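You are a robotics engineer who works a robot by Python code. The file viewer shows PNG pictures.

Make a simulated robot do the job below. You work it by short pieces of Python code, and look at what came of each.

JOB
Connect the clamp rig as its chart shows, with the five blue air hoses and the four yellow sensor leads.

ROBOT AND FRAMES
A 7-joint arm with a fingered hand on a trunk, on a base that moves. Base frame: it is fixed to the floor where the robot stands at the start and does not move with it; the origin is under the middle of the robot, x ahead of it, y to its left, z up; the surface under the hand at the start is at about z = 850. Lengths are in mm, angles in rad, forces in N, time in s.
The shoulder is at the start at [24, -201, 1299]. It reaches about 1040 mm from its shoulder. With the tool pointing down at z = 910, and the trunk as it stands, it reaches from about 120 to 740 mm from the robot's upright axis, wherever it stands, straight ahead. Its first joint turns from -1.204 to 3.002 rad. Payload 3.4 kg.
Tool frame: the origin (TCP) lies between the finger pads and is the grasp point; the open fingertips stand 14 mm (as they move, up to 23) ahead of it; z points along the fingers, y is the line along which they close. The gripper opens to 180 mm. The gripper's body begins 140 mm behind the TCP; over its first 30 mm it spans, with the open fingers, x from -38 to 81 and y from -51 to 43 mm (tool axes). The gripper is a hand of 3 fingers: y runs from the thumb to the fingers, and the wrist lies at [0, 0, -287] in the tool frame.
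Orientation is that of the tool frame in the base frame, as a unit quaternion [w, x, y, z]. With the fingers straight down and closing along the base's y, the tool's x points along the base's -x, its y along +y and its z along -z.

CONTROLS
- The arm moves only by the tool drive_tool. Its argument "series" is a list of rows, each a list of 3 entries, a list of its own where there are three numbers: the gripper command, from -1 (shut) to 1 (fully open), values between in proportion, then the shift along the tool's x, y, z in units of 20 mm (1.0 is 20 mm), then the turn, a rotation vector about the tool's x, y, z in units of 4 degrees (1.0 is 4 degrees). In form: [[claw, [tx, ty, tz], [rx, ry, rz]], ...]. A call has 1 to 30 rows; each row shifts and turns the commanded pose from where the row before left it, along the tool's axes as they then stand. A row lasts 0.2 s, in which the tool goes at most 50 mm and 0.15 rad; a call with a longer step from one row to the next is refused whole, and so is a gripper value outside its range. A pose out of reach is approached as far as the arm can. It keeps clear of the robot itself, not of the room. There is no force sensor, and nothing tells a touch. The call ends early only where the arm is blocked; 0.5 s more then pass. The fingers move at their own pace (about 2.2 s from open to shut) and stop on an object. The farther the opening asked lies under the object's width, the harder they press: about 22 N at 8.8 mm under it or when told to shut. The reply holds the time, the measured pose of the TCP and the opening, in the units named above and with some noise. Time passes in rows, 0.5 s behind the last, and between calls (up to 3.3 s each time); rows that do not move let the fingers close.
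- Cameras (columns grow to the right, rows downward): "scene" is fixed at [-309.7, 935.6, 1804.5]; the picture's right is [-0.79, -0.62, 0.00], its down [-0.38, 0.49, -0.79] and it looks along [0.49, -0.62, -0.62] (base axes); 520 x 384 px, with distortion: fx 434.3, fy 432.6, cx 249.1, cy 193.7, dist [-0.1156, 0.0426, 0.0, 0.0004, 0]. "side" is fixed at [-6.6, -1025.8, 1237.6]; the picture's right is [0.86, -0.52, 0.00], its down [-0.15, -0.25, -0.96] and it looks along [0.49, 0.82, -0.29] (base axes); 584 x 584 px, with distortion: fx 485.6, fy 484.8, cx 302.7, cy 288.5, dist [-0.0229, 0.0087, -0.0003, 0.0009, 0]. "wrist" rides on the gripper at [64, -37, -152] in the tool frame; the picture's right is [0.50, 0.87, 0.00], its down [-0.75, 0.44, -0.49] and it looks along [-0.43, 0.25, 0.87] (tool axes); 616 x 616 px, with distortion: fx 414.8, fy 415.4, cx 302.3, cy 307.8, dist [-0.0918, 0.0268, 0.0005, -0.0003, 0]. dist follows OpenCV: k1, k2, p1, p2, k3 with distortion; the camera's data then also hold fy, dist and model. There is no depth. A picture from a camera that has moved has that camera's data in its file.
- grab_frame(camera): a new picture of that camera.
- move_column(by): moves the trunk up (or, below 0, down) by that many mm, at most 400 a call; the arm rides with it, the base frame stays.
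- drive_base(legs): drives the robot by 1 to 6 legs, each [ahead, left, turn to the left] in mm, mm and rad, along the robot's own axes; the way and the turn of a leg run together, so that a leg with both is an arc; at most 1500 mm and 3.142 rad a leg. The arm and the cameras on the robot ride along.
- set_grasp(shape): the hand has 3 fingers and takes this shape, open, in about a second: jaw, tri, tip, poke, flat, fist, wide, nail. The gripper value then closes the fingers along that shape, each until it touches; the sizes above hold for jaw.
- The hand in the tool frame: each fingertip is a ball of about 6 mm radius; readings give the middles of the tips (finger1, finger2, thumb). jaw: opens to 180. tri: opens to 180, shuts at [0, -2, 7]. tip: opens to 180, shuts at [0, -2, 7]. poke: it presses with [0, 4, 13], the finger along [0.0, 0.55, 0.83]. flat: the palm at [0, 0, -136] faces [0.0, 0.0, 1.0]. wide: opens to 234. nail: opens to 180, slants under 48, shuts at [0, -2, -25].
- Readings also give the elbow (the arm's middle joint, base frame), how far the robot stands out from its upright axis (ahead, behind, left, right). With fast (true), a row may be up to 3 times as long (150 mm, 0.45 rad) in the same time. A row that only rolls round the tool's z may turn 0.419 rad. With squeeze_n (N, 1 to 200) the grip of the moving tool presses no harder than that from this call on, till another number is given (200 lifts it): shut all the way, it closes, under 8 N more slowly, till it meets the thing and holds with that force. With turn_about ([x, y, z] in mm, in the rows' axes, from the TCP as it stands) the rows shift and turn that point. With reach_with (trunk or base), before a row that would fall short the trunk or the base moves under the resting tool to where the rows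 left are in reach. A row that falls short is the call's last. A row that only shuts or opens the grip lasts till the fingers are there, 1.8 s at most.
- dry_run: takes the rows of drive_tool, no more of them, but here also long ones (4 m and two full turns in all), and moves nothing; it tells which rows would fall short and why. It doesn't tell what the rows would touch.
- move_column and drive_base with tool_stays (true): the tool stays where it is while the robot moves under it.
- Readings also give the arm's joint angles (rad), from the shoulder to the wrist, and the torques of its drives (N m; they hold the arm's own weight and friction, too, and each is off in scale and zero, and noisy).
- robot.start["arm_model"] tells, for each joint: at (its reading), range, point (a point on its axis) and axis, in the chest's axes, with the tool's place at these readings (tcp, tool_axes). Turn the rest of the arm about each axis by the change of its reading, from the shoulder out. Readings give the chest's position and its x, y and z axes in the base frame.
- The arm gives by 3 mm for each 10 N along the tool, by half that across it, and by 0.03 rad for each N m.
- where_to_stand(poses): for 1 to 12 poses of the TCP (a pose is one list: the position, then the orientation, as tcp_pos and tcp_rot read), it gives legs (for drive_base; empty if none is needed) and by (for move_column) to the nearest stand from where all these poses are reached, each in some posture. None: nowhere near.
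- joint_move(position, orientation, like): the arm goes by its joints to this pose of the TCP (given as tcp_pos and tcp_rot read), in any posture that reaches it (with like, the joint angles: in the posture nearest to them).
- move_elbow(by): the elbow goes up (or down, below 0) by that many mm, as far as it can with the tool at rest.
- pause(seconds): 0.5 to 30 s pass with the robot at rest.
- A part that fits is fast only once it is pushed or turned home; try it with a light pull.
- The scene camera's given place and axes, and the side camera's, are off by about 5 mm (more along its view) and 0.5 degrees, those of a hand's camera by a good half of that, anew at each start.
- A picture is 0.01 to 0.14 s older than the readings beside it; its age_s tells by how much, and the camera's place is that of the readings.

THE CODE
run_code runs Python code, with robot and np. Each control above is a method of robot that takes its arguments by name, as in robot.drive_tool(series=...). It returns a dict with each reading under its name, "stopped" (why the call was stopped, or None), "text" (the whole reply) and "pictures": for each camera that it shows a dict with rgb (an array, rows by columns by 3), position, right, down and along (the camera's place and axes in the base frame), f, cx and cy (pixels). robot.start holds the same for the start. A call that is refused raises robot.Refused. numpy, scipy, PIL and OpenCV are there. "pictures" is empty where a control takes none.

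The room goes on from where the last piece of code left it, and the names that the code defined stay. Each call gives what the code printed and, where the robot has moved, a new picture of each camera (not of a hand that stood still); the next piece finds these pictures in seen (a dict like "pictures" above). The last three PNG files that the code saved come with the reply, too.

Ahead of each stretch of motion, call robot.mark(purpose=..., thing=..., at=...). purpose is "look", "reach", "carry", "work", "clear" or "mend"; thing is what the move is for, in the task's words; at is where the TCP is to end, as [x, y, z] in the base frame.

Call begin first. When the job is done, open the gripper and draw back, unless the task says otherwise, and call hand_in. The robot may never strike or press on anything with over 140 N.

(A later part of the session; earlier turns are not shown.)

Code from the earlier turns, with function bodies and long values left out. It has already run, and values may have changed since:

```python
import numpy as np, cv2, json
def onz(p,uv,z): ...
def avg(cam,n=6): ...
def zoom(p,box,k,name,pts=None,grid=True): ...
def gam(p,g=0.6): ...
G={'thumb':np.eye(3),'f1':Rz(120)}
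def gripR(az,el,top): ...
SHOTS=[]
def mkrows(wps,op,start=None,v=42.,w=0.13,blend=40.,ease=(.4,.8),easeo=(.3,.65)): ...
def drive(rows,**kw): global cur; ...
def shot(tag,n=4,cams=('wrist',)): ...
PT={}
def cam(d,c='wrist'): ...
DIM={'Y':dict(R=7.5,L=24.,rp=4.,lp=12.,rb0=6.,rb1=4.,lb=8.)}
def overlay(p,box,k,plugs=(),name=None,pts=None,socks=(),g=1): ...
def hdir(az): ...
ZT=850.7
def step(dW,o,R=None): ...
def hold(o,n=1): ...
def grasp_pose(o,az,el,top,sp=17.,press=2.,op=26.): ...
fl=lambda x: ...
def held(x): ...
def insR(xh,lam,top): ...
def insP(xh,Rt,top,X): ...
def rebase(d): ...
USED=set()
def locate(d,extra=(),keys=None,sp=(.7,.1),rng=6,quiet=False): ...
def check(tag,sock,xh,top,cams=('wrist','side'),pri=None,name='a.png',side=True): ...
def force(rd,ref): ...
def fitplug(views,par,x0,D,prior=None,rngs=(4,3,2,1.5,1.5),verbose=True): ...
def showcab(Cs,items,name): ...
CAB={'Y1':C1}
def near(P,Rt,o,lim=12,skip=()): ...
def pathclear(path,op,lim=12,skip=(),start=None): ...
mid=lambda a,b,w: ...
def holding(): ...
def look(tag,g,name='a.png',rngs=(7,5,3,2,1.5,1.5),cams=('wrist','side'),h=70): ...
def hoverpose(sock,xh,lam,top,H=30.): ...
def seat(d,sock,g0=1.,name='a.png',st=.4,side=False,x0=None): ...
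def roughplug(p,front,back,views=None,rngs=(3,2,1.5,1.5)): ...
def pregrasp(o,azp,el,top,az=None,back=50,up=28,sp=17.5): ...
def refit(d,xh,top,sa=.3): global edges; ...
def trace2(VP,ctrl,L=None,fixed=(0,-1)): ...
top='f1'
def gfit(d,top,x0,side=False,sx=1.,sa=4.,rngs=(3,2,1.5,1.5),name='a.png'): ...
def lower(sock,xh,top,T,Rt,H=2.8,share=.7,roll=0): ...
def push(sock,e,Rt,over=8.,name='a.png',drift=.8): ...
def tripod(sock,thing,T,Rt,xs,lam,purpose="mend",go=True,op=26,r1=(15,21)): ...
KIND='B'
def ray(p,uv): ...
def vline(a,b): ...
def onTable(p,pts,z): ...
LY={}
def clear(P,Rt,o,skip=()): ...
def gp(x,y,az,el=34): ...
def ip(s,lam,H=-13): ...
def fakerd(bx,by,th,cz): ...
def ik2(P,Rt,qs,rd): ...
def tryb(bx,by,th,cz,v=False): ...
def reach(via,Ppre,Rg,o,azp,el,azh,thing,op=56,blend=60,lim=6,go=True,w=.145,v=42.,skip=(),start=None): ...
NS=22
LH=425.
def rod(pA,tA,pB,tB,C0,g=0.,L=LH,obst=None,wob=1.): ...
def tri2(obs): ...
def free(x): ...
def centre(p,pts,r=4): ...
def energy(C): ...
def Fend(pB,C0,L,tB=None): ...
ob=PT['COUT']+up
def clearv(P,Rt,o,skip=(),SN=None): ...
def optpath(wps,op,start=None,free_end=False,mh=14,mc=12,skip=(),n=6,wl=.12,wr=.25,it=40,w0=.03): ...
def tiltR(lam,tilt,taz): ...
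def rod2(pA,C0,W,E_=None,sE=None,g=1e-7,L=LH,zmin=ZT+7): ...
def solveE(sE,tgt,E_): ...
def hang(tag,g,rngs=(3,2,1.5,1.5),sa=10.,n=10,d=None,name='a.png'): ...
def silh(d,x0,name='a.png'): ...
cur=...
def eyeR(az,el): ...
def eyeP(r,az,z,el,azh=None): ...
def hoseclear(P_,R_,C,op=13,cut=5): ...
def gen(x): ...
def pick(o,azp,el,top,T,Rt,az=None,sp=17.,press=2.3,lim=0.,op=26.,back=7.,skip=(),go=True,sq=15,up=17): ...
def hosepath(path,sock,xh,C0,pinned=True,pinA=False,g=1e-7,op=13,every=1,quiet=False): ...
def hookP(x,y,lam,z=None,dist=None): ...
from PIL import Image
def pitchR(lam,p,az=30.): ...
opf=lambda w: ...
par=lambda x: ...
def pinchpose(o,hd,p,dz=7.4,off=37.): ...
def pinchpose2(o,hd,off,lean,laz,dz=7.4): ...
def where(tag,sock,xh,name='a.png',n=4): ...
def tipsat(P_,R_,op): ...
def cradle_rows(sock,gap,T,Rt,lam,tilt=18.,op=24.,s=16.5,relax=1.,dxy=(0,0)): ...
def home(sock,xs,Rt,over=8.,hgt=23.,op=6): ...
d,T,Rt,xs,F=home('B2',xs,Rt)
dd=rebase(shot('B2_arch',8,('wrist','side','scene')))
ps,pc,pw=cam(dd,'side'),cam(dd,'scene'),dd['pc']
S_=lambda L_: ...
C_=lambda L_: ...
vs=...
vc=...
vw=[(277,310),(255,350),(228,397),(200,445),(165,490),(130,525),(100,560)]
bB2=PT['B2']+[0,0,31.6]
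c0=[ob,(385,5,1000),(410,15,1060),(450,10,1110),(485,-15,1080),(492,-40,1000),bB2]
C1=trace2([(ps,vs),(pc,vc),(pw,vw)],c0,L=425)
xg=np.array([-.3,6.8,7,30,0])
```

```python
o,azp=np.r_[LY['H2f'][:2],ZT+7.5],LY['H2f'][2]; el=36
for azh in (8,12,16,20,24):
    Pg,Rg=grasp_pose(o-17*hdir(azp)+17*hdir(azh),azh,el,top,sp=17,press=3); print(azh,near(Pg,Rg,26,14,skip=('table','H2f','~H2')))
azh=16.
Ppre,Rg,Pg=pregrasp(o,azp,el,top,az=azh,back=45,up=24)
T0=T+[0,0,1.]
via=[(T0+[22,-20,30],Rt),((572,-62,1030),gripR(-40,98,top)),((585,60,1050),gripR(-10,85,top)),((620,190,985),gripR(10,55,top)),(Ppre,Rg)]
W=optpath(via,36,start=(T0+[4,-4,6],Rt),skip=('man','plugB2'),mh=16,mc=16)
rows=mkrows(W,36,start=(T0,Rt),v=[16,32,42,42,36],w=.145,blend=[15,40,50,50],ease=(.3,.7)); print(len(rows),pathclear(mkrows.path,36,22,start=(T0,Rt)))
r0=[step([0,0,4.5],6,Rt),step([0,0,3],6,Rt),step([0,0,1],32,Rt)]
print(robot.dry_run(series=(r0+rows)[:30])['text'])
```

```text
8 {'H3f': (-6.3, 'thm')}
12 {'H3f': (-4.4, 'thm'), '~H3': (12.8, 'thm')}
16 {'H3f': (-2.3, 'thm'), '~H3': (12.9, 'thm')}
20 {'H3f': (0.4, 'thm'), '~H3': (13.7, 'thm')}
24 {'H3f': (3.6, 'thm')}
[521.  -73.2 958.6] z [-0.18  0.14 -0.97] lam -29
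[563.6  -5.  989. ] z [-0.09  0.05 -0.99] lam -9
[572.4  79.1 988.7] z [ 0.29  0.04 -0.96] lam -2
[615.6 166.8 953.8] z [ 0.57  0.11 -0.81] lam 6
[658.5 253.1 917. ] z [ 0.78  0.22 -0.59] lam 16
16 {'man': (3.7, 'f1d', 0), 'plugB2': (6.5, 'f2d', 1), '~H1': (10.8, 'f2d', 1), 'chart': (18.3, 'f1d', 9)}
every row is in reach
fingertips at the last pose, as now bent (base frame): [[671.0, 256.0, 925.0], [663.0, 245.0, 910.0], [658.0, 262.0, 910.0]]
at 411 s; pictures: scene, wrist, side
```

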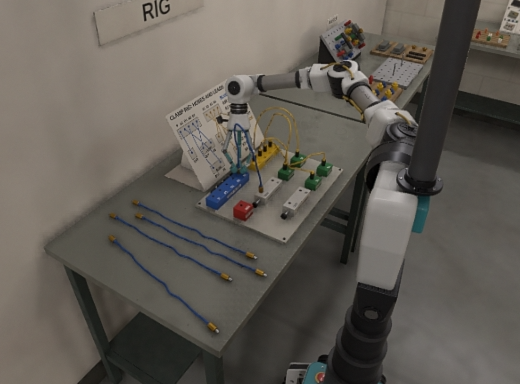

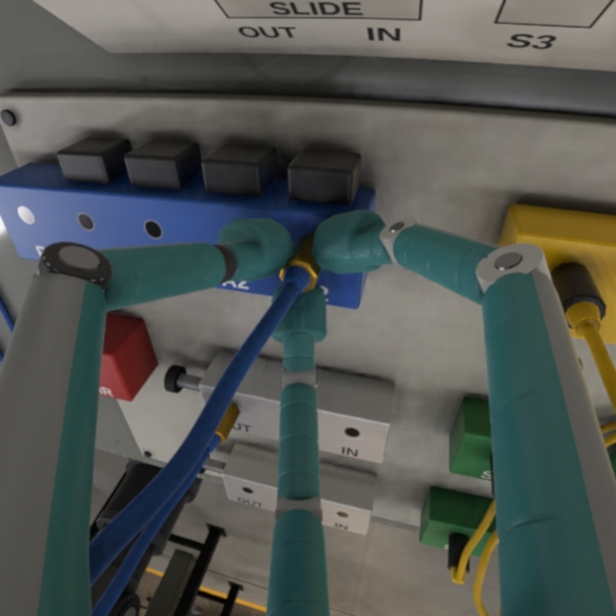

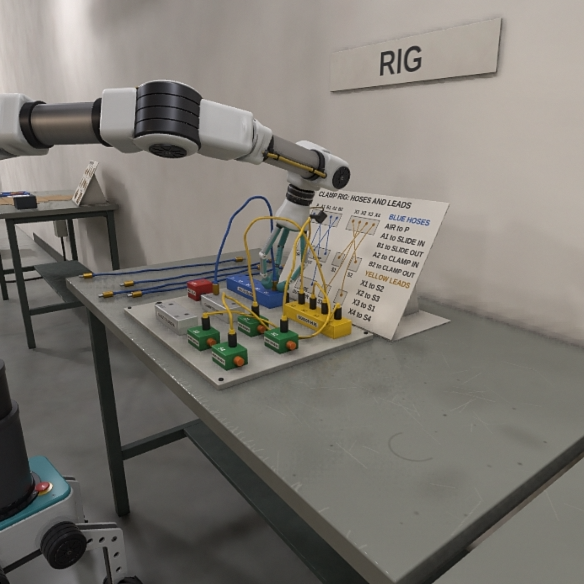

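```python
def inhand(o,azp,Pg,Rg,slip=3.):
    "expected pose of the plug in the grip frame"
    t_=(Rg@G[top]).T@hdir(azp); return np.array([-.3,6.8,7,np.degrees(np.arctan2(-t_[1],t_[2]))-slip,np.degrees(np.arcsin(t_[0]))])
for el_ in (35,37,39,41):
  for azh in (8,14,20,26):
    Pg,Rg=grasp_pose(o-17*hdir(azp)+17*hdir(azh),azh,el_,top,sp=17,press=1.); c=clear(Pg,Rg,26)['H3f']; xg=inhand(o,azp,Pg,Rg,5)
    best=[]
    for lam_ in range(-60,0,5):
        Ri=insR(xg,lam_,top); Pd=insP(xg,Ri,top,PT['A2']-[0,0,6]); cc=clear(Pd,Ri,16); best.append((min(cc['chart'][0]-3,cc['plugB2'][0],cc['~H1'][0]+4),lam_,cc['chart'],cc['plugB2'],cc['~H1']))
    print(el_,azh,c,xg[3:].round(),max(best))
```

```text
35 8 (-5.2, 'thm') [30.  0.] (11.9, -40, (14.9, 'cam'), (13.4, 'f1d'), (10.0, 'f2m'))
35 14 (-2.5, 'thm') [30.  6.] (14.1, -40, (26.8, 'cam'), (14.1, 'f1d'), (13.4, 'f2m'))
35 20 (0.9, 'thm') [30. 12.] (14.4, -40, (38.4, 'cam'), (14.4, 'f2d'), (16.1, 'f2m'))
35 26 (5.1, 'thm') [30. 18.] (13.8, -40, (49.5, 'cam'), (13.8, 'f2d'), (13.5, 'thp'))
37 8 (-3.8, 'thm') [32.  0.] (10.8, -45, (14.0, 'cam'), (10.8, 'f1d'), (12.0, 'f2m'))
37 14 (-1.8, 'thm') [32.  6.] (14.2, -40, (21.7, 'cam'), (14.2, 'f1d'), (12.3, 'f2m'))
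37 20 (1.3, 'thm') [32. 12.] (13.9, -40, (33.0, 'cam'), (13.9, 'f2d'), (15.1, 'f2m'))
37 26 (5.2, 'thm') [32. 18.] (13.3, -40, (43.8, 'cam'), (13.3, 'f2d'), (16.3, 'thp'))
39 8 (-2.4, 'thm') [34.  0.] (8.0, -50, (14.6, 'cam'), (8.0, 'f1d'), (13.9, 'f2m'))
39 14 (-1.1, 'thm') [34.  6.] (13.5, -40, (16.5, 'cam'), (14.2, 'f2d'), (11.2, 'f2m'))
39 20 (1.8, 'thm') [34. 12.] (13.4, -40, (27.6, 'cam'), (13.4, 'f2d'), (14.1, 'f2m'))
39 26 (5.4, 'thm') [34. 18.] (13.4, -45, (44.4, 'cam'), (13.4, 'f1d'), (16.7, 'thp'))
41 8 (-1.7, 'thm') [36.  0.] (7.199999999999999, -50, (10.2, 'cam'), (8.0, 'f1d'), (12.9, 'f2m'))
41 14 (-0.2, 'thm') [36.  6.] (11.9, -45, (16.4, 'cam'), (11.9, 'f1d'), (13.4, 'f2m'))
41 20 (2.4, 'thm') [36. 12.] (12.8, -40, (22.2, 'cam'), (12.8, 'f2d'), (13.2, 'f2m'))
41 26 (5.6, 'thm') [36. 18.] (13.7, -45, (38.9, 'cam'), (13.7, 'f1d'), (17.9, 'f2d'))
at 411 s; pictures: none, as the robot has not moved
```

```python
azh=23.; el=36
Ppre,Rg,Pg=pregrasp(o,azp,el,top,az=azh,back=45,up=24)
W=[(T0+[20,-19,34],mid(Rt,gripR(-29,103,top),.6)),((566,-20,992),gripR(-12,96,top)),((572,79,990),gripR(0,74,top)),((614,165,954),gripR(11,54,top)),(Ppre,Rg)]
rows=mkrows(W,36,start=(T0,Rt),v=[16,32,42,42,36],w=.145,blend=[15,40,50,50],ease=(.3,.7)); cl=pathclear(mkrows.path,36,22,start=(T0,Rt)); print(len(rows),cl)
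dr=robot.dry_run(series=(r0+rows)[:30])['text']; print(dr)
if 'every row' in dr and cl['~H1'][0]>7 and cl.get('chart',(99,))[0]>12:
    robot.mark(purpose="clear",thing="blue hose's plug in B2",at=W[0][0].tolist())
    drive(r0+rows[:4])
    robot.mark(purpose="reach",thing="far plug of the second blue hose",at=Pg.tolist())
    drive(rows[4:]+hold(36,1))
    d,T,Rt,o,azp=look('H2f_pre',[o[0],o[1],azp],cams=('wrist','side','scene')); print(o,azp)
    print('gap B2 by side',fitplug([cam(d,'side')],lambda y:(PT['B2']+[0,0,y[0]],np.array([0,0,-1.])),[0],DIM[KIND],rngs=(2,1.5),verbose=False),fitplug.n)
```

```text
17 {'man': (3.6, 'f1d', 0), 'plugB2': (6.2, 'f2d', 1), '~H1': (10.3, 'f2d', 2), 'chart': (19.2, 'f1d', 9)}
every row is in reach
fingertips at the last pose, as now bent (base frame): [[672.0, 253.0, 925.0], [665.0, 241.0, 910.0], [659.0, 258.0, 910.0]]
t 413.4 stopped None tcp [522.3, -65.0, 957.8] [-0.072, 0.99, -0.056, -0.105] open 37.2 tips [[21.0, 12.0, 6.5], [-20.5, 13.5, 6.5], [-0.1, -24.5, 7.4]]
   q [1.758, 0.977, -2.011, 0.965, -1.133, 1.538, -1.271] tq [21.39, -1.91, 8.5, -0.62, 0.79, -0.07, 0.07] elbow [234.9, -209.6, 1286.8] chest [-140.9, 202.4, 1265.8]
t 417.5 stopped None tcp [660.0, 248.2, 917.4] [0.025, 0.798, 0.398, 0.451] open 36.6 tips [[21.0, 12.0, 6.5], [-20.5, 13.5, 6.5], [-0.1, -24.5, 7.4]]
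   q [1.681, 0.702, -1.981, 1.513, -2.461, 0.627, -0.801] tq [22.8, 0.51, 9.89, 0.57, -0.14, -0.4, 0.17] elbow [286.7, -115.3, 1262.7] chest [-139.0, 205.2, 1250.6]
fit [710.08 265.35   5.66] n [83] med 0.05 sd [0.18 0.14 0.52]
[710.08 265.35 858.22] 5.663299390504593
gap B2 by side [0.64] [27]
at 418 s; pictures: scene, wrist, side, a.png
```

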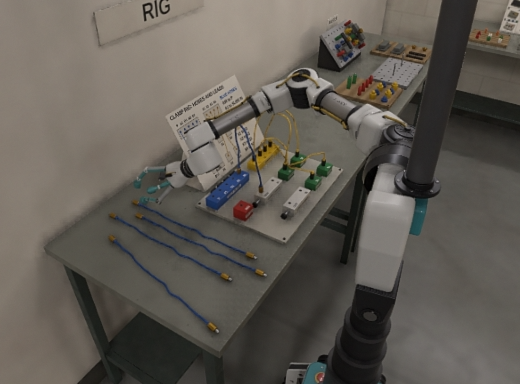

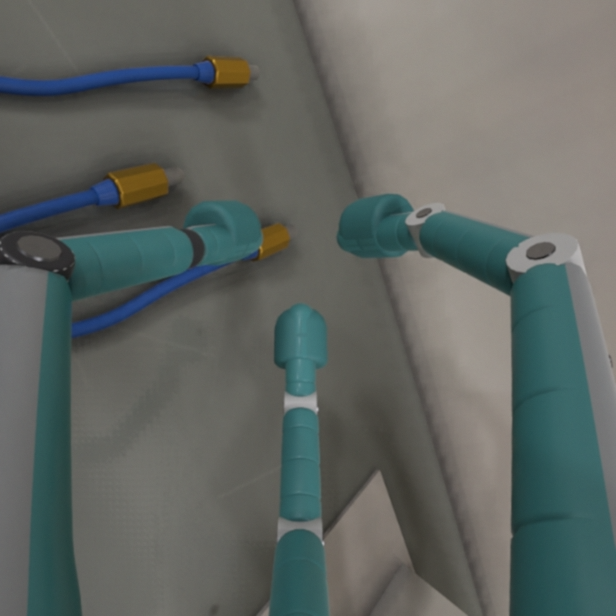

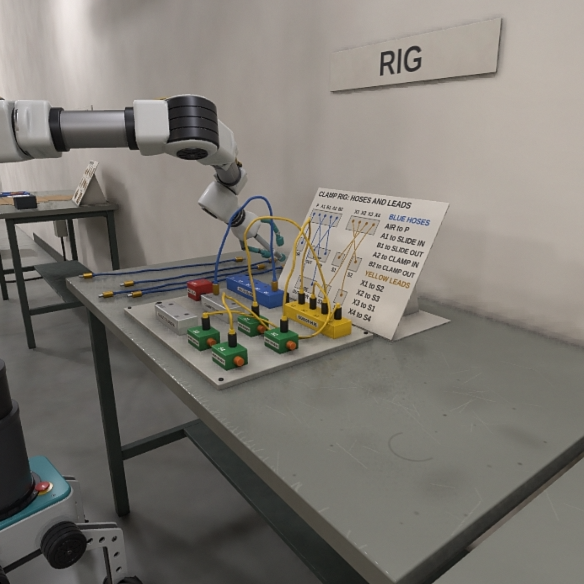

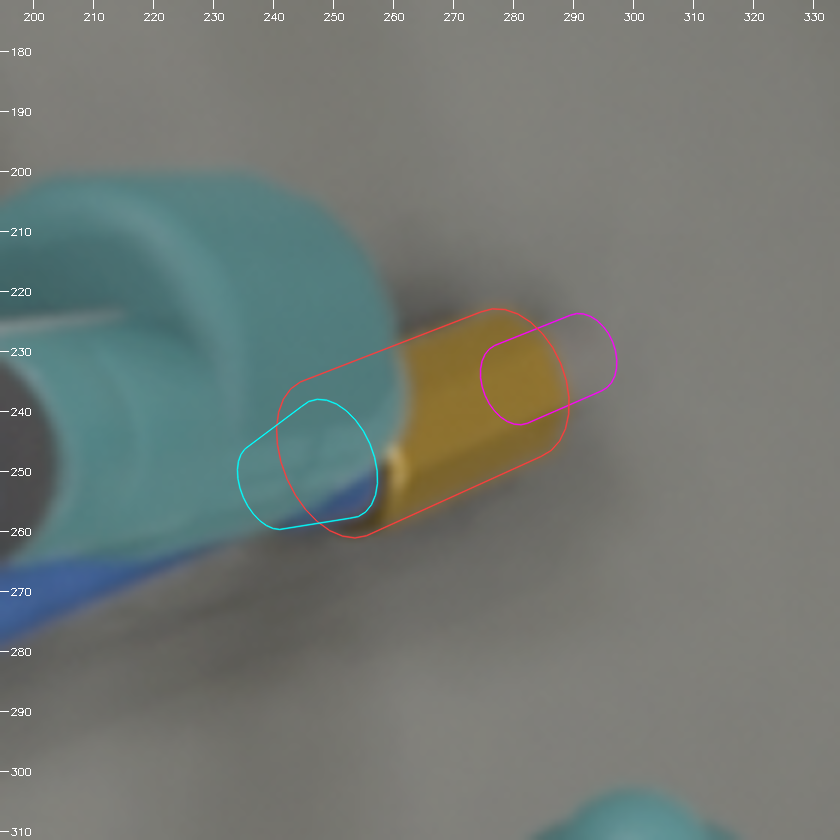

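```python
pw=d['pc']
x3=roughplug(pw,(163,181),(115,190)); x4=roughplug(pw,(246,71),(213,72)); print(x3,LY['H3f'],x4,LY['H4f'])
Image.fromarray(np.hstack([overlay(pw,(90,140,200,230),6,[fl(x3)+(DIM[KIND],)],g=.7),overlay(pw,(175,30,285,120),6,[fl(x4)+(DIM[KIND],)],g=.7)])).save('b.png')
LY['H3f']=x3; LY['H4f']=x4
o=np.r_[o[:2]*.75+LY['H2f'][:2]*.25,o[2]]; azp=6.3
for azh in (18,20,22,24):
    Pg,Rg=grasp_pose(o-17*hdir(azp)+17*hdir(azh),azh,el,top,sp=17,press=0); print(azh,near(Pg,Rg,26,14,skip=('table','H2f','~H2')))
```

```text
fit [645.85 304.99   6.87] n [162] med 0.16 sd [0.09 0.09 0.3 ]
fit [715.3  359.07   4.  ] n [121] med 0.13 sd [0.14 0.13 0.41]
[645.85 304.99   6.87] [645.58 303.52   5.77] [715.3  359.07   4.  ] [715.25 363.25   4.  ]
18 {'H3f': (1.2, 'thm')}
20 {'H3f': (2.6, 'thm')}
22 {'H3f': (3.7, 'thm')}
24 {'H3f': (4.8, 'thm')}
at 418 s; pictures: b.png
```

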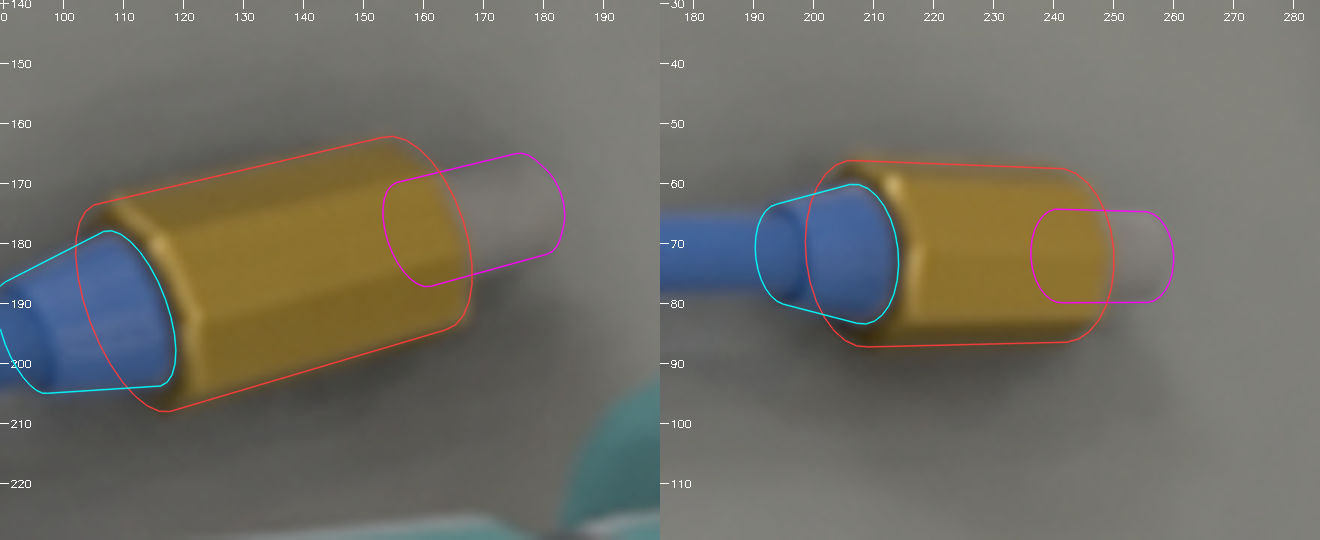

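```python
H2=CAB.pop('H2'); LY.pop('H2f'); OP=6
res=pick(o,azp,el,top,T,Rt,az=20.,sp=17,press=2.2,lim=-1.5,back=4,sq=15)
if res:
    Pg,Rg=res; d=rebase(shot('H2f_grip',4,('wrist','side'))); T,Rt,pw=locate(d,quiet=True); print(T-Pg,holding())
    xg=inhand(o,azp,Pg,Rg,4); xh=gfit(d,top,xg,sa=8,rngs=(5,3,2,1.5,1.5))
```

```text
grasp [692.47 263.15 866.3 ] {'H3f': (1.8, 'thm', 6), '~H3': (13.7, 'thm', 6)}
t 420.9 stopped None tcp [694.2, 263.2, 866.6] [0.041, 0.808, 0.377, 0.452] open 16.3 tips [[5.6, 2.6, 4.8], [-11.0, 7.9, 6.0], [-0.4, -11.2, 5.9]]
   q [1.562, 0.578, -1.946, 1.302, -2.519, 0.597, -0.757] tq [22.3, 1.19, 7.78, 1.24, 0.2, -0.01, 0.17] elbow [301.7, -69.1, 1224.3] chest [-139.5, 205.6, 1250.6]
tips [869.03 858.87 858.59] [[-0.55 -6.15  4.8 ]
 [12.34  5.58  6.  ]
 [-9.5   5.95  5.9 ]]
[ 1.63 -0.16  0.59] 21.844450096077036
fit [ 1.27  7.    5.84 29.49  7.67] n [63] med 0.31 sd [0.38 0.64 0.87 4.16 1.64]
   s -11.7 side -0.3 up 12.2 dist 12.2
   s -14.7 side -10.8 up -1.4 dist 10.9
   s -17.9 side 10.3 up 3.3 dist 10.8
tip [ 5.14 -7.15 30.85]
at 421 s; pictures: scene, wrist, side, a.png
```

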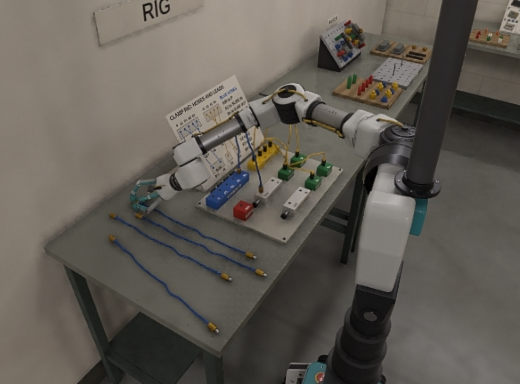

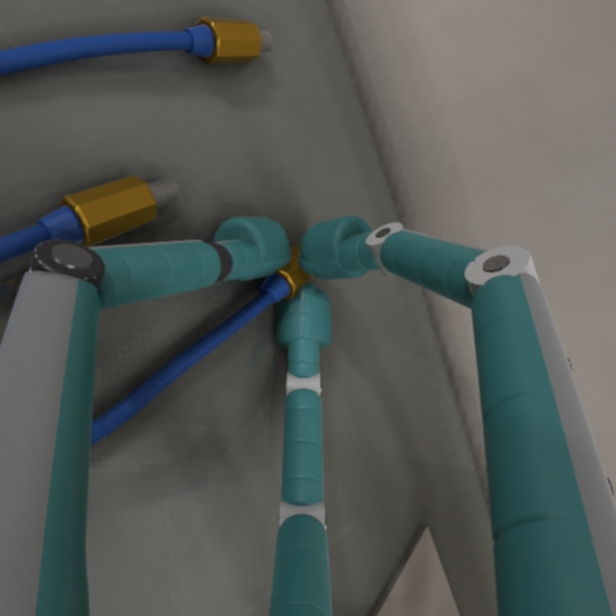

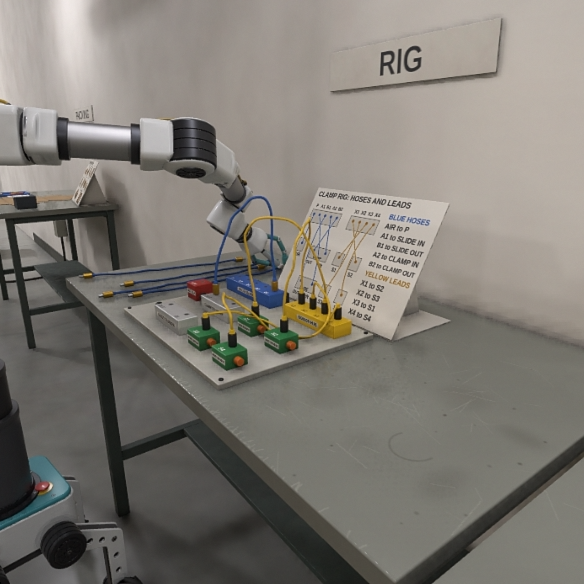

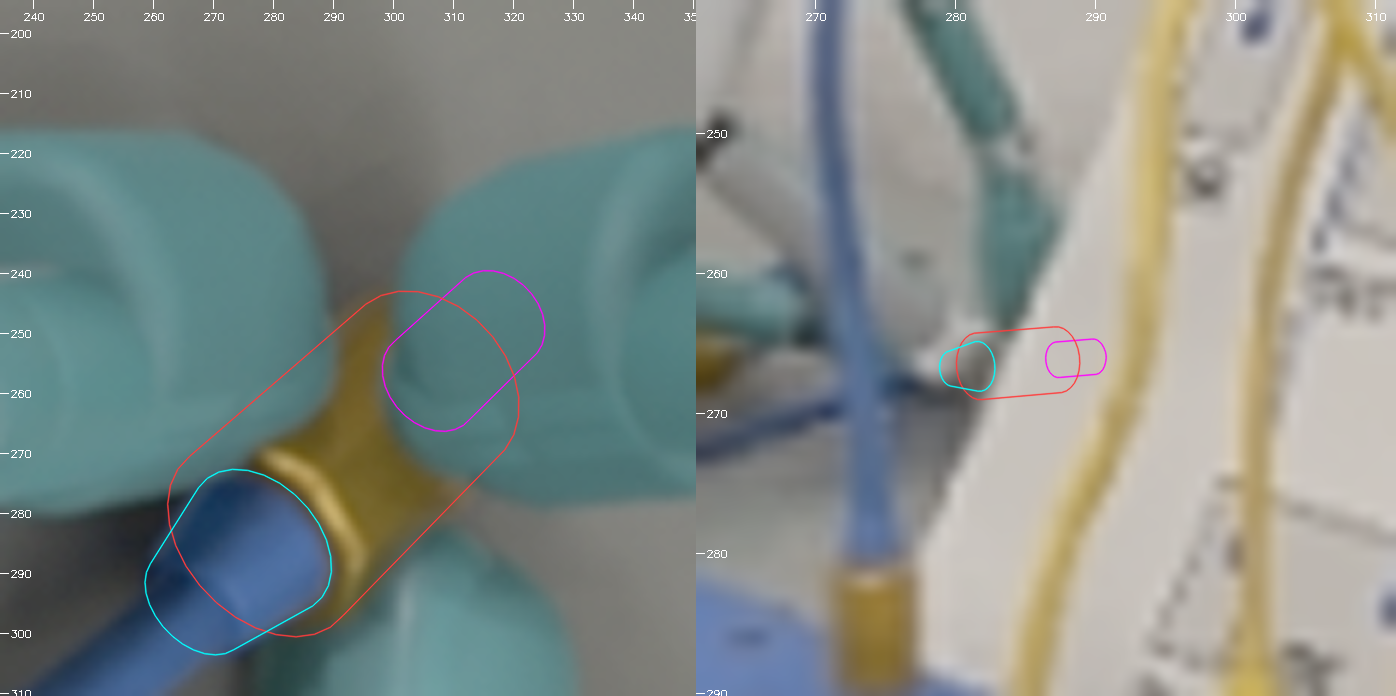

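```python
print(NS,LH)
lam=-38
for lam_ in (-48,-43,-38,-33,-28):
    Ri=insR(xh,lam_,top); print(lam_,near(insP(xh,Ri,top,PT['A2']-[0,0,12]),Ri,16,22,skip=('man',)))
```

```text
22 425.0
-48 {'plugB2': (11.5, 'f1d'), '~H1': (15.4, 'palm')}
-43 {'plugB2': (14.4, 'f1d'), '~H1': (15.3, 'f2m')}
-38 {'~H1': (12.1, 'f2m'), 'plugB2': (13.4, 'f2d')}
-33 {'~H1': (9.0, 'f2m'), 'plugB2': (11.0, 'f2d'), 'chart': (21.7, 'cam')}
-28 {'~H1': (5.9, 'f2m'), 'plugB2': (8.7, 'f2d'), 'chart': (19.4, 'cam')}
at 421 s; pictures: none, as the robot has not moved
```

```python
lam=-42
Ph,Ri=hoverpose('A2',xh,lam,top,H=24); print(Ph)
nb=np.r_[fl(LY['H2n'])[0]-31.6*fl(LY['H2n'])[1]]
pcs=cam(SHOTS[-2],'scene'); print('table edge',[onz(pcs,q,ZT).round() for q in((221,354),(240,322),(262,285))])
wps=[(T+[-2,-3,30],gripR(18,48,top)),((655,215,945),gripR(5,72,top)),((585,125,972),gripR(-18,94,top)),((522,35,978),gripR(-36,110,top)),(Ph+[2,10,16],Ri),(Ph,Ri)]
rows=mkrows(wps,OP,start=(T,Rt),v=[18,30,36,36,26,12],w=.125,blend=[12,25,35,30,10],ease=(.25,.55,.8)); path=mkrows.path; print(len(rows))
for P_,R_ in path:
    o_,t_=held(xh); b_=P_+R_@G[top]@(o_-31.6*t_); print(P_.round(),'r %.0f'%np.linalg.norm(b_-nb),near(P_,R_,13,22,skip=('table',)))
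print(robot.dry_run(series=rows+[step([0,0,-42],OP,Ri)])['text'])
```

```text
at depth {'man': (-5.5, 'f1d')}
[500.5  -18.91 951.61]
table edge [array([ 89., 518., 851.]), array([112., 416., 851.]), array([142., 281., 851.])]
20
[694. 263. 871.] r 426 {'H3f': (10.0, 'thm')}
[693. 262. 880.] r 425 {'H3f': (17.0, 'thm')}
[692. 259. 894.] r 424 {}
[684. 251. 907.] r 417 {}
[675. 239. 919.] r 408 {}
[666. 228. 931.] r 401 {}
[655. 215. 942.] r 393 {}
[642. 199. 950.] r 383 {}
[627. 179. 956.] r 372 {}
[612. 160. 961.] r 363 {}
[597. 141. 967.] r 355 {}
[581. 119. 971.] r 348 {'chart': (21.7, 'f1p')}
[564.  95. 974.] r 342 {'chart': (18.5, 'f1m')}
[546.  69. 976.] r 338 {}
[529.  44. 977.] r 338 {}
[516.  21. 974.] r 340 {'~H1': (3.1, 'f2p')}
[506.  -1. 969.] r 345 {'~H1': (5.0, 'f2p')}
[502. -13. 961.] r 347 {'~H1': (15.7, 'f2m')}
[501. -17. 954.] r 347 {'~H1': (14.8, 'f2d')}
[501. -19. 952.] r 347 {'~H1': (14.1, 'f2d'), 'plugB2': (21.4, 'f1d')}
every row is in reach
fingertips at the last pose, as now bent (base frame): [[503.0, -19.0, 901.0], [486.0, -22.0, 905.0], [500.0, -6.0, 907.0]]
at 421 s; pictures: scene, wrist, side
```

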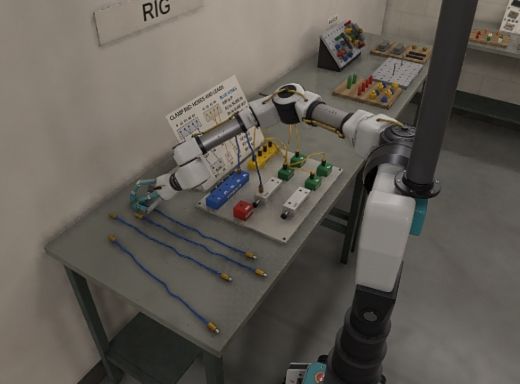

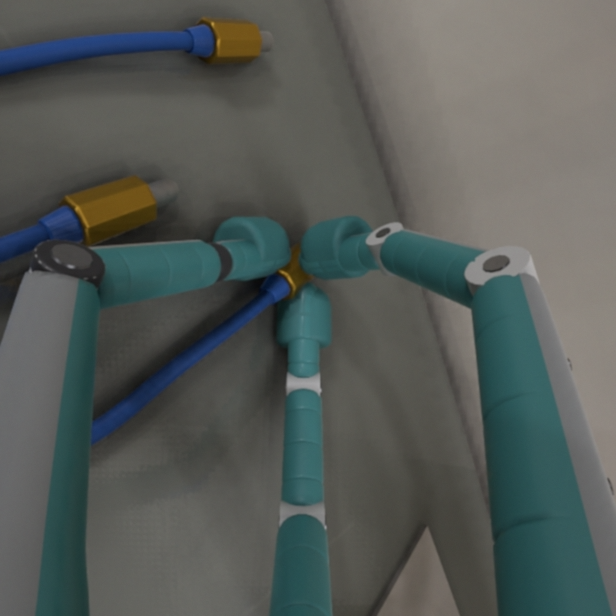

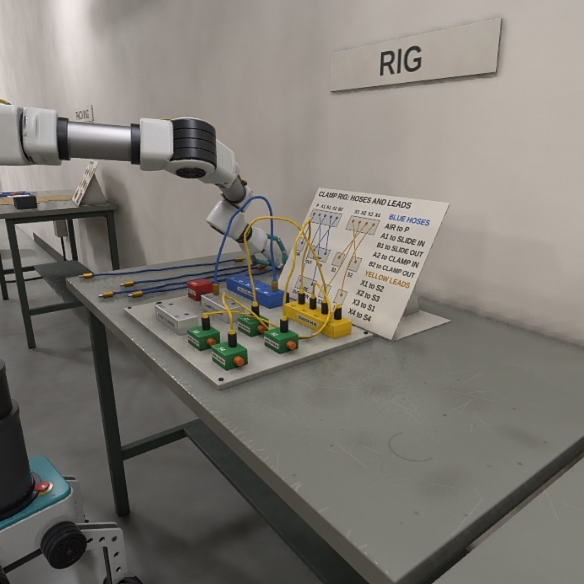

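```python
wps=[(T+[-2,-3,30],gripR(18,48,top)),((655,215,942),gripR(5,72,top)),((582,128,966),gripR(-20,96,top)),((520,40,966),gripR(-40,115,top)),(Ph+[2,12,12],Ri),(Ph,Ri)]
rows=mkrows(wps,OP,start=(T,Rt),v=[18,30,36,36,26,12],w=.125,blend=[12,25,35,30,10],ease=(.25,.55,.8)); path=mkrows.path; cl=pathclear(path,13,22,skip=('table',)); print(len(rows),cl)
dr=robot.dry_run(series=rows)['text']
if 'every row' in dr and cl['~H1'][0]>7 and cl.get('chart',(99,))[0]>12:
    robot.mark(purpose="carry",thing="far plug of the second blue hose to A2",at=Ph.tolist())
    drive(rows[:10]); print(holding())
    zoom(gam(avg('scene',4)[0],.7),(130,150,300,290),7,'z_scene.png');
```

```text
20 {'~H3': (21.1, 'thm', 0), 'H3f': (8.4, 'thm', 0), 'chart': (12.9, 'f1p', 12), '~H1': (-3.9, 'f2p', 16), 'plugB2': (21.4, 'f1d', 19)}
at 421 s; pictures: scene, wrist, side
```

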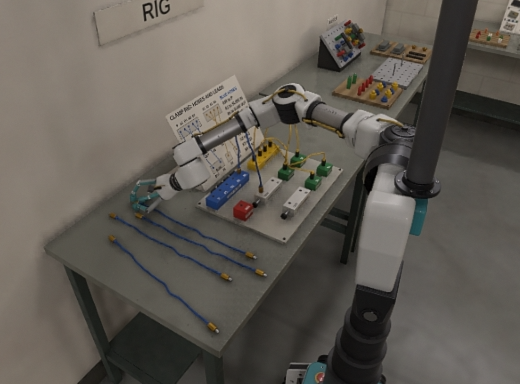

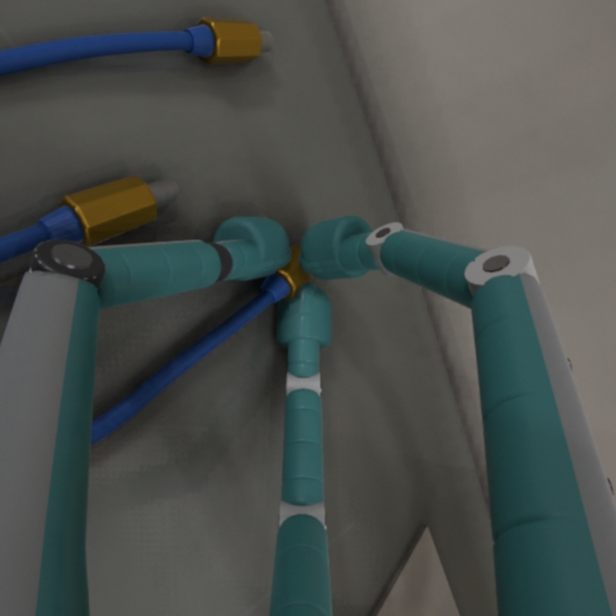

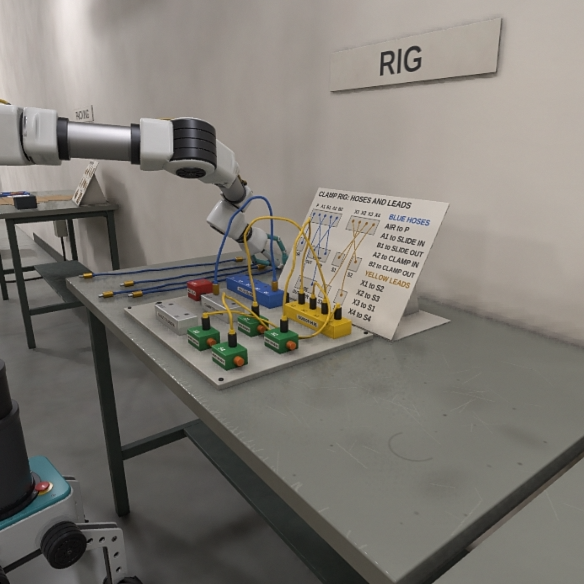

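```python
def approach(sock,xh,lam_,dirs=((90,0),(70,10),(110,10),(90,30),(50,20),(130,20)),op=16,keys=None):
    Ri=insR(xh,lam_,top); Pd=insP(xh,Ri,top,PT[sock]-[0,0,12]); P0_=Pd+[0,0,30]; best=None
    for az_,sl in dirs:
        v=np.r_[np.cos(np.radians(sl))*hdir(az_)[:2],np.sin(np.radians(sl))]; mn={}
        for P_ in [Pd+[0,0,z] for z in (0,10,20)]+[P0_+v*s for s in np.arange(0,90,6)]:
            for k,c in clear(P_,Ri,op,skip=('table','man')).items():
                if c[0]<20 and (k not in mn or c<mn[k]): mn[k]=c
        sc=min([c[0] for c in mn.values()]+[20])
        if best is None or sc>best[0]: best=(sc,az_,sl,mn)
    return best
for lam_ in range(-60,80,10): print(lam_,approach('A2',xh,lam_))
```

```text
-60 (-9.3, 50, 20, {'plugB2': (4.0, 'f1d'), '~H1': (-9.3, 'f2p')})
-50 (-9.4, 70, 10, {'plugB2': (10.3, 'f1d'), '~H1': (-9.4, 'f2p')})
-40 (-8.7, 50, 20, {'plugB2': (14.4, 'f2d'), '~H1': (-8.7, 'f2p'), 'chart': (6.5, 'cam')})
-30 (-8.7, 90, 0, {'plugB2': (9.6, 'f2d'), '~H1': (-8.7, 'f2p')})
-20 (-8.9, 110, 10, {'chart': (17.5, 'cam'), 'plugB2': (5.1, 'f2d'), '~H1': (-8.9, 'f2p')})
-10 (-7.6, 50, 20, {'chart': (-1.0, 'cam'), 'plugB2': (1.4, 'f2d'), '~H1': (-7.6, 'f2m')})
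0 (-8.3, 90, 0, {'chart': (18.2, 'f1p'), 'plugB2': (-0.8, 'f2d'), '~H1': (-8.3, 'f2m')})
10 (-3.2, 90, 0, {'chart': (17.4, 'f1p'), 'plugB2': (-0.6, 'f2d'), '~H1': (-3.2, 'f2m')})
20 (1.9, 90, 0, {'chart': (19.0, 'f1p'), 'plugB2': (1.9, 'f2d'), '~H1': (3.3, 'f2m')})
30 (5.8, 90, 0, {'plugB2': (5.8, 'f2d'), '~H1': (8.9, 'f2d')})
40 (10.3, 90, 0, {'plugB2': (10.3, 'f2d'), '~H1': (14.3, 'f2d')})
50 (14.5, 90, 0, {'plugB2': (14.5, 'f2d'), '~H1': (19.3, 'f2d')})
60 (18.6, 90, 0, {'plugB2': (18.6, 'f2d')})
70 (20, 90, 0, {})
at 421 s; pictures: none, as the robot has not moved
```

```python
lam=-35
Ph,Ri=hoverpose('A2',xh,lam,top,H=22); print(Ph)
wps=[(T+[-2,-3,30],gripR(18,48,top)),((655,215,942),gripR(5,72,top)),((580,130,966),gripR(-18,95,top)),((512,45,968),gripR(-33,114,top)),(Ph+[0,12,12],Ri),(Ph,Ri)]
rows=mkrows(wps,OP,start=(T,Rt),v=[18,30,36,34,20,10],w=.125,blend=[12,25,35,30,10],ease=(.25,.55,.8)); path=mkrows.path; cl=pathclear(path,13,22,skip=('table',)); print(len(rows),cl)
dr=robot.dry_run(series=rows)['text']
if 'every row' in dr and cl.get('chart',(99,))[0]>12:
    robot.mark(purpose="carry",thing="far plug of the second blue hose to A2",at=Ph.tolist())
    drive(rows[:10]); print(holding())
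    zoom(gam(avg('scene',4)[0],.7),(130,150,300,290),7,'z_scene.png');
```

```text
at depth {'man': (-5.5, 'f1d'), 'plugB2': (14.3, 'f2d'), '~H1': (14.7, 'f2m')}
[501.08 -17.97 949.61]
21 {'~H3': (21.0, 'thm', 0), 'H3f': (8.4, 'thm', 0), 'chart': (17.6, 'f1p', 12), '~H1': (-7.2, 'f2p', 16)}
t 423.7 stopped None tcp [611.7, 165.3, 956.9] [0.003, 0.982, 0.184, 0.041] open 15.9 tips [[3.3, 2.2, 3.1], [-11.7, 7.4, 6.5], [0.2, -12.9, 6.2]]
   q [1.763, 0.543, -1.943, 0.897, -1.325, 1.358, -1.358] tq [26.43, -0.73, 8.12, -1.0, 0.8, -0.17, 0.17] elbow [304.9, -59.6, 1290.3] chest [-137.1, 205.1, 1247.3]
23.532743146518214
at 424 s; pictures: scene, wrist, side, z_scene.png
```

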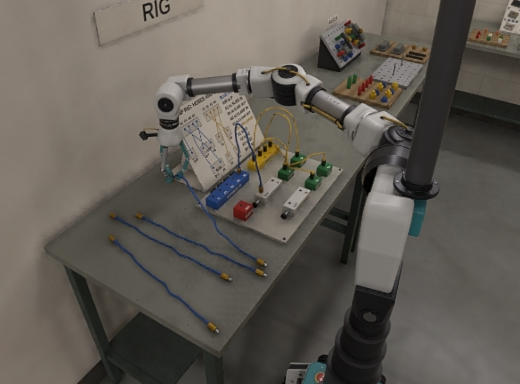

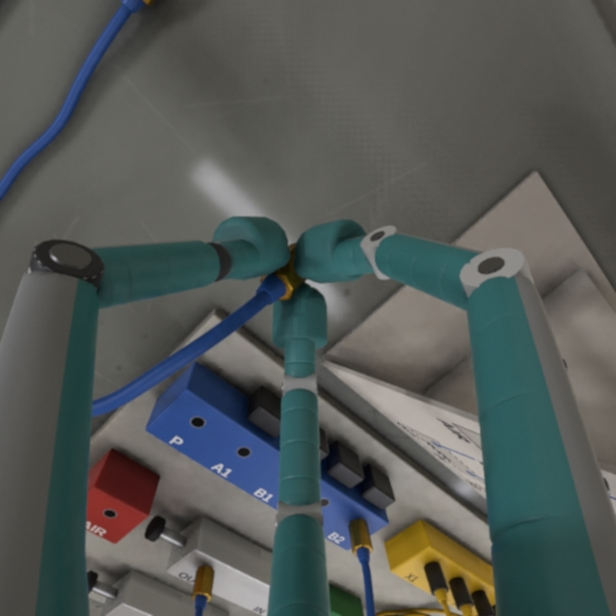

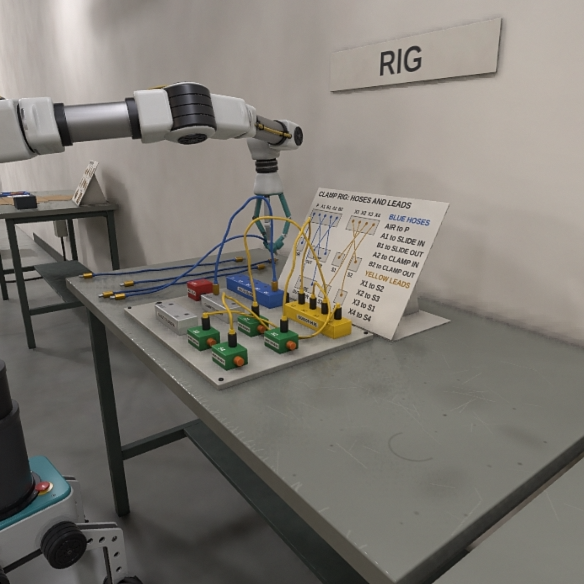

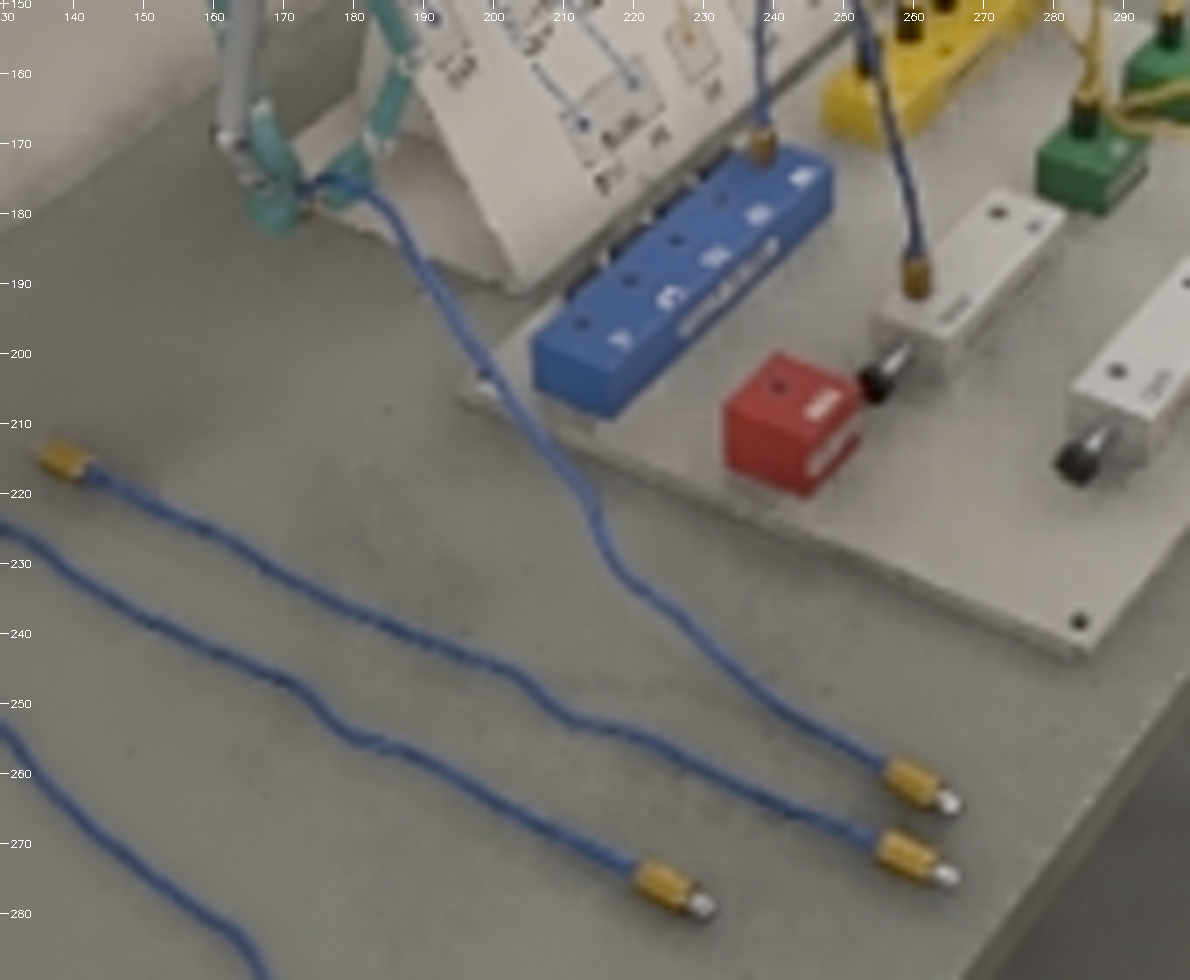

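```python
rest=mkrows(wps[2:],OP,start=path[9],v=[36,34,20,10],w=.125,blend=[35,30,10],ease=(.4,.8)); print(len(rest),pathclear(mkrows.path,13,22,skip=('table',),start=path[9]))
drive(rest+hold(OP,1))
d,T,Rt,x=check('A2_hover','A2',xh,top,cams=('wrist','side','scene'),pri=xh)
zoom(gam(d['scene'],.7),(170,100,310,290),6,'z_scene.png');
```

```text
12 {'chart': (18.4, 'f1p', 3), '~H1': (-8.6, 'f2p', 7)}
t 426.7 stopped None tcp [499.6, -17.0, 949.2] [-0.192, 0.965, -0.026, -0.178] open 14.1 tips [[3.8, 2.1, 4.7], [-10.1, 8.0, 7.2], [0.0, -10.6, 6.1]]
   q [1.6, 0.956, -1.854, 0.862, -0.949, 1.653, -1.395] tq [21.78, 1.2, 7.6, -0.06, 0.93, 0.08, 0.14] elbow [245.7, -200.1, 1243.2] chest [-138.3, 202.5, 1253.4]
locate ['P'] shift [-0.1  -0.25 -0.1 ] turn [-0.01  0.02  0.  ] res [[0.0, 0.0]]
fit [ 1.3   7.26  6.25 33.28  1.49] n [58] med 0.30 sd [0.27 0.39 0.68 2.34 1.  ]
tip g [ 2.05 -8.65 30.48] tip - A2 [ 0.22  2.85 20.94] axis [6.67 2.8 ]
at 427 s; pictures: scene, wrist, side, a.png, z_scene.png
```

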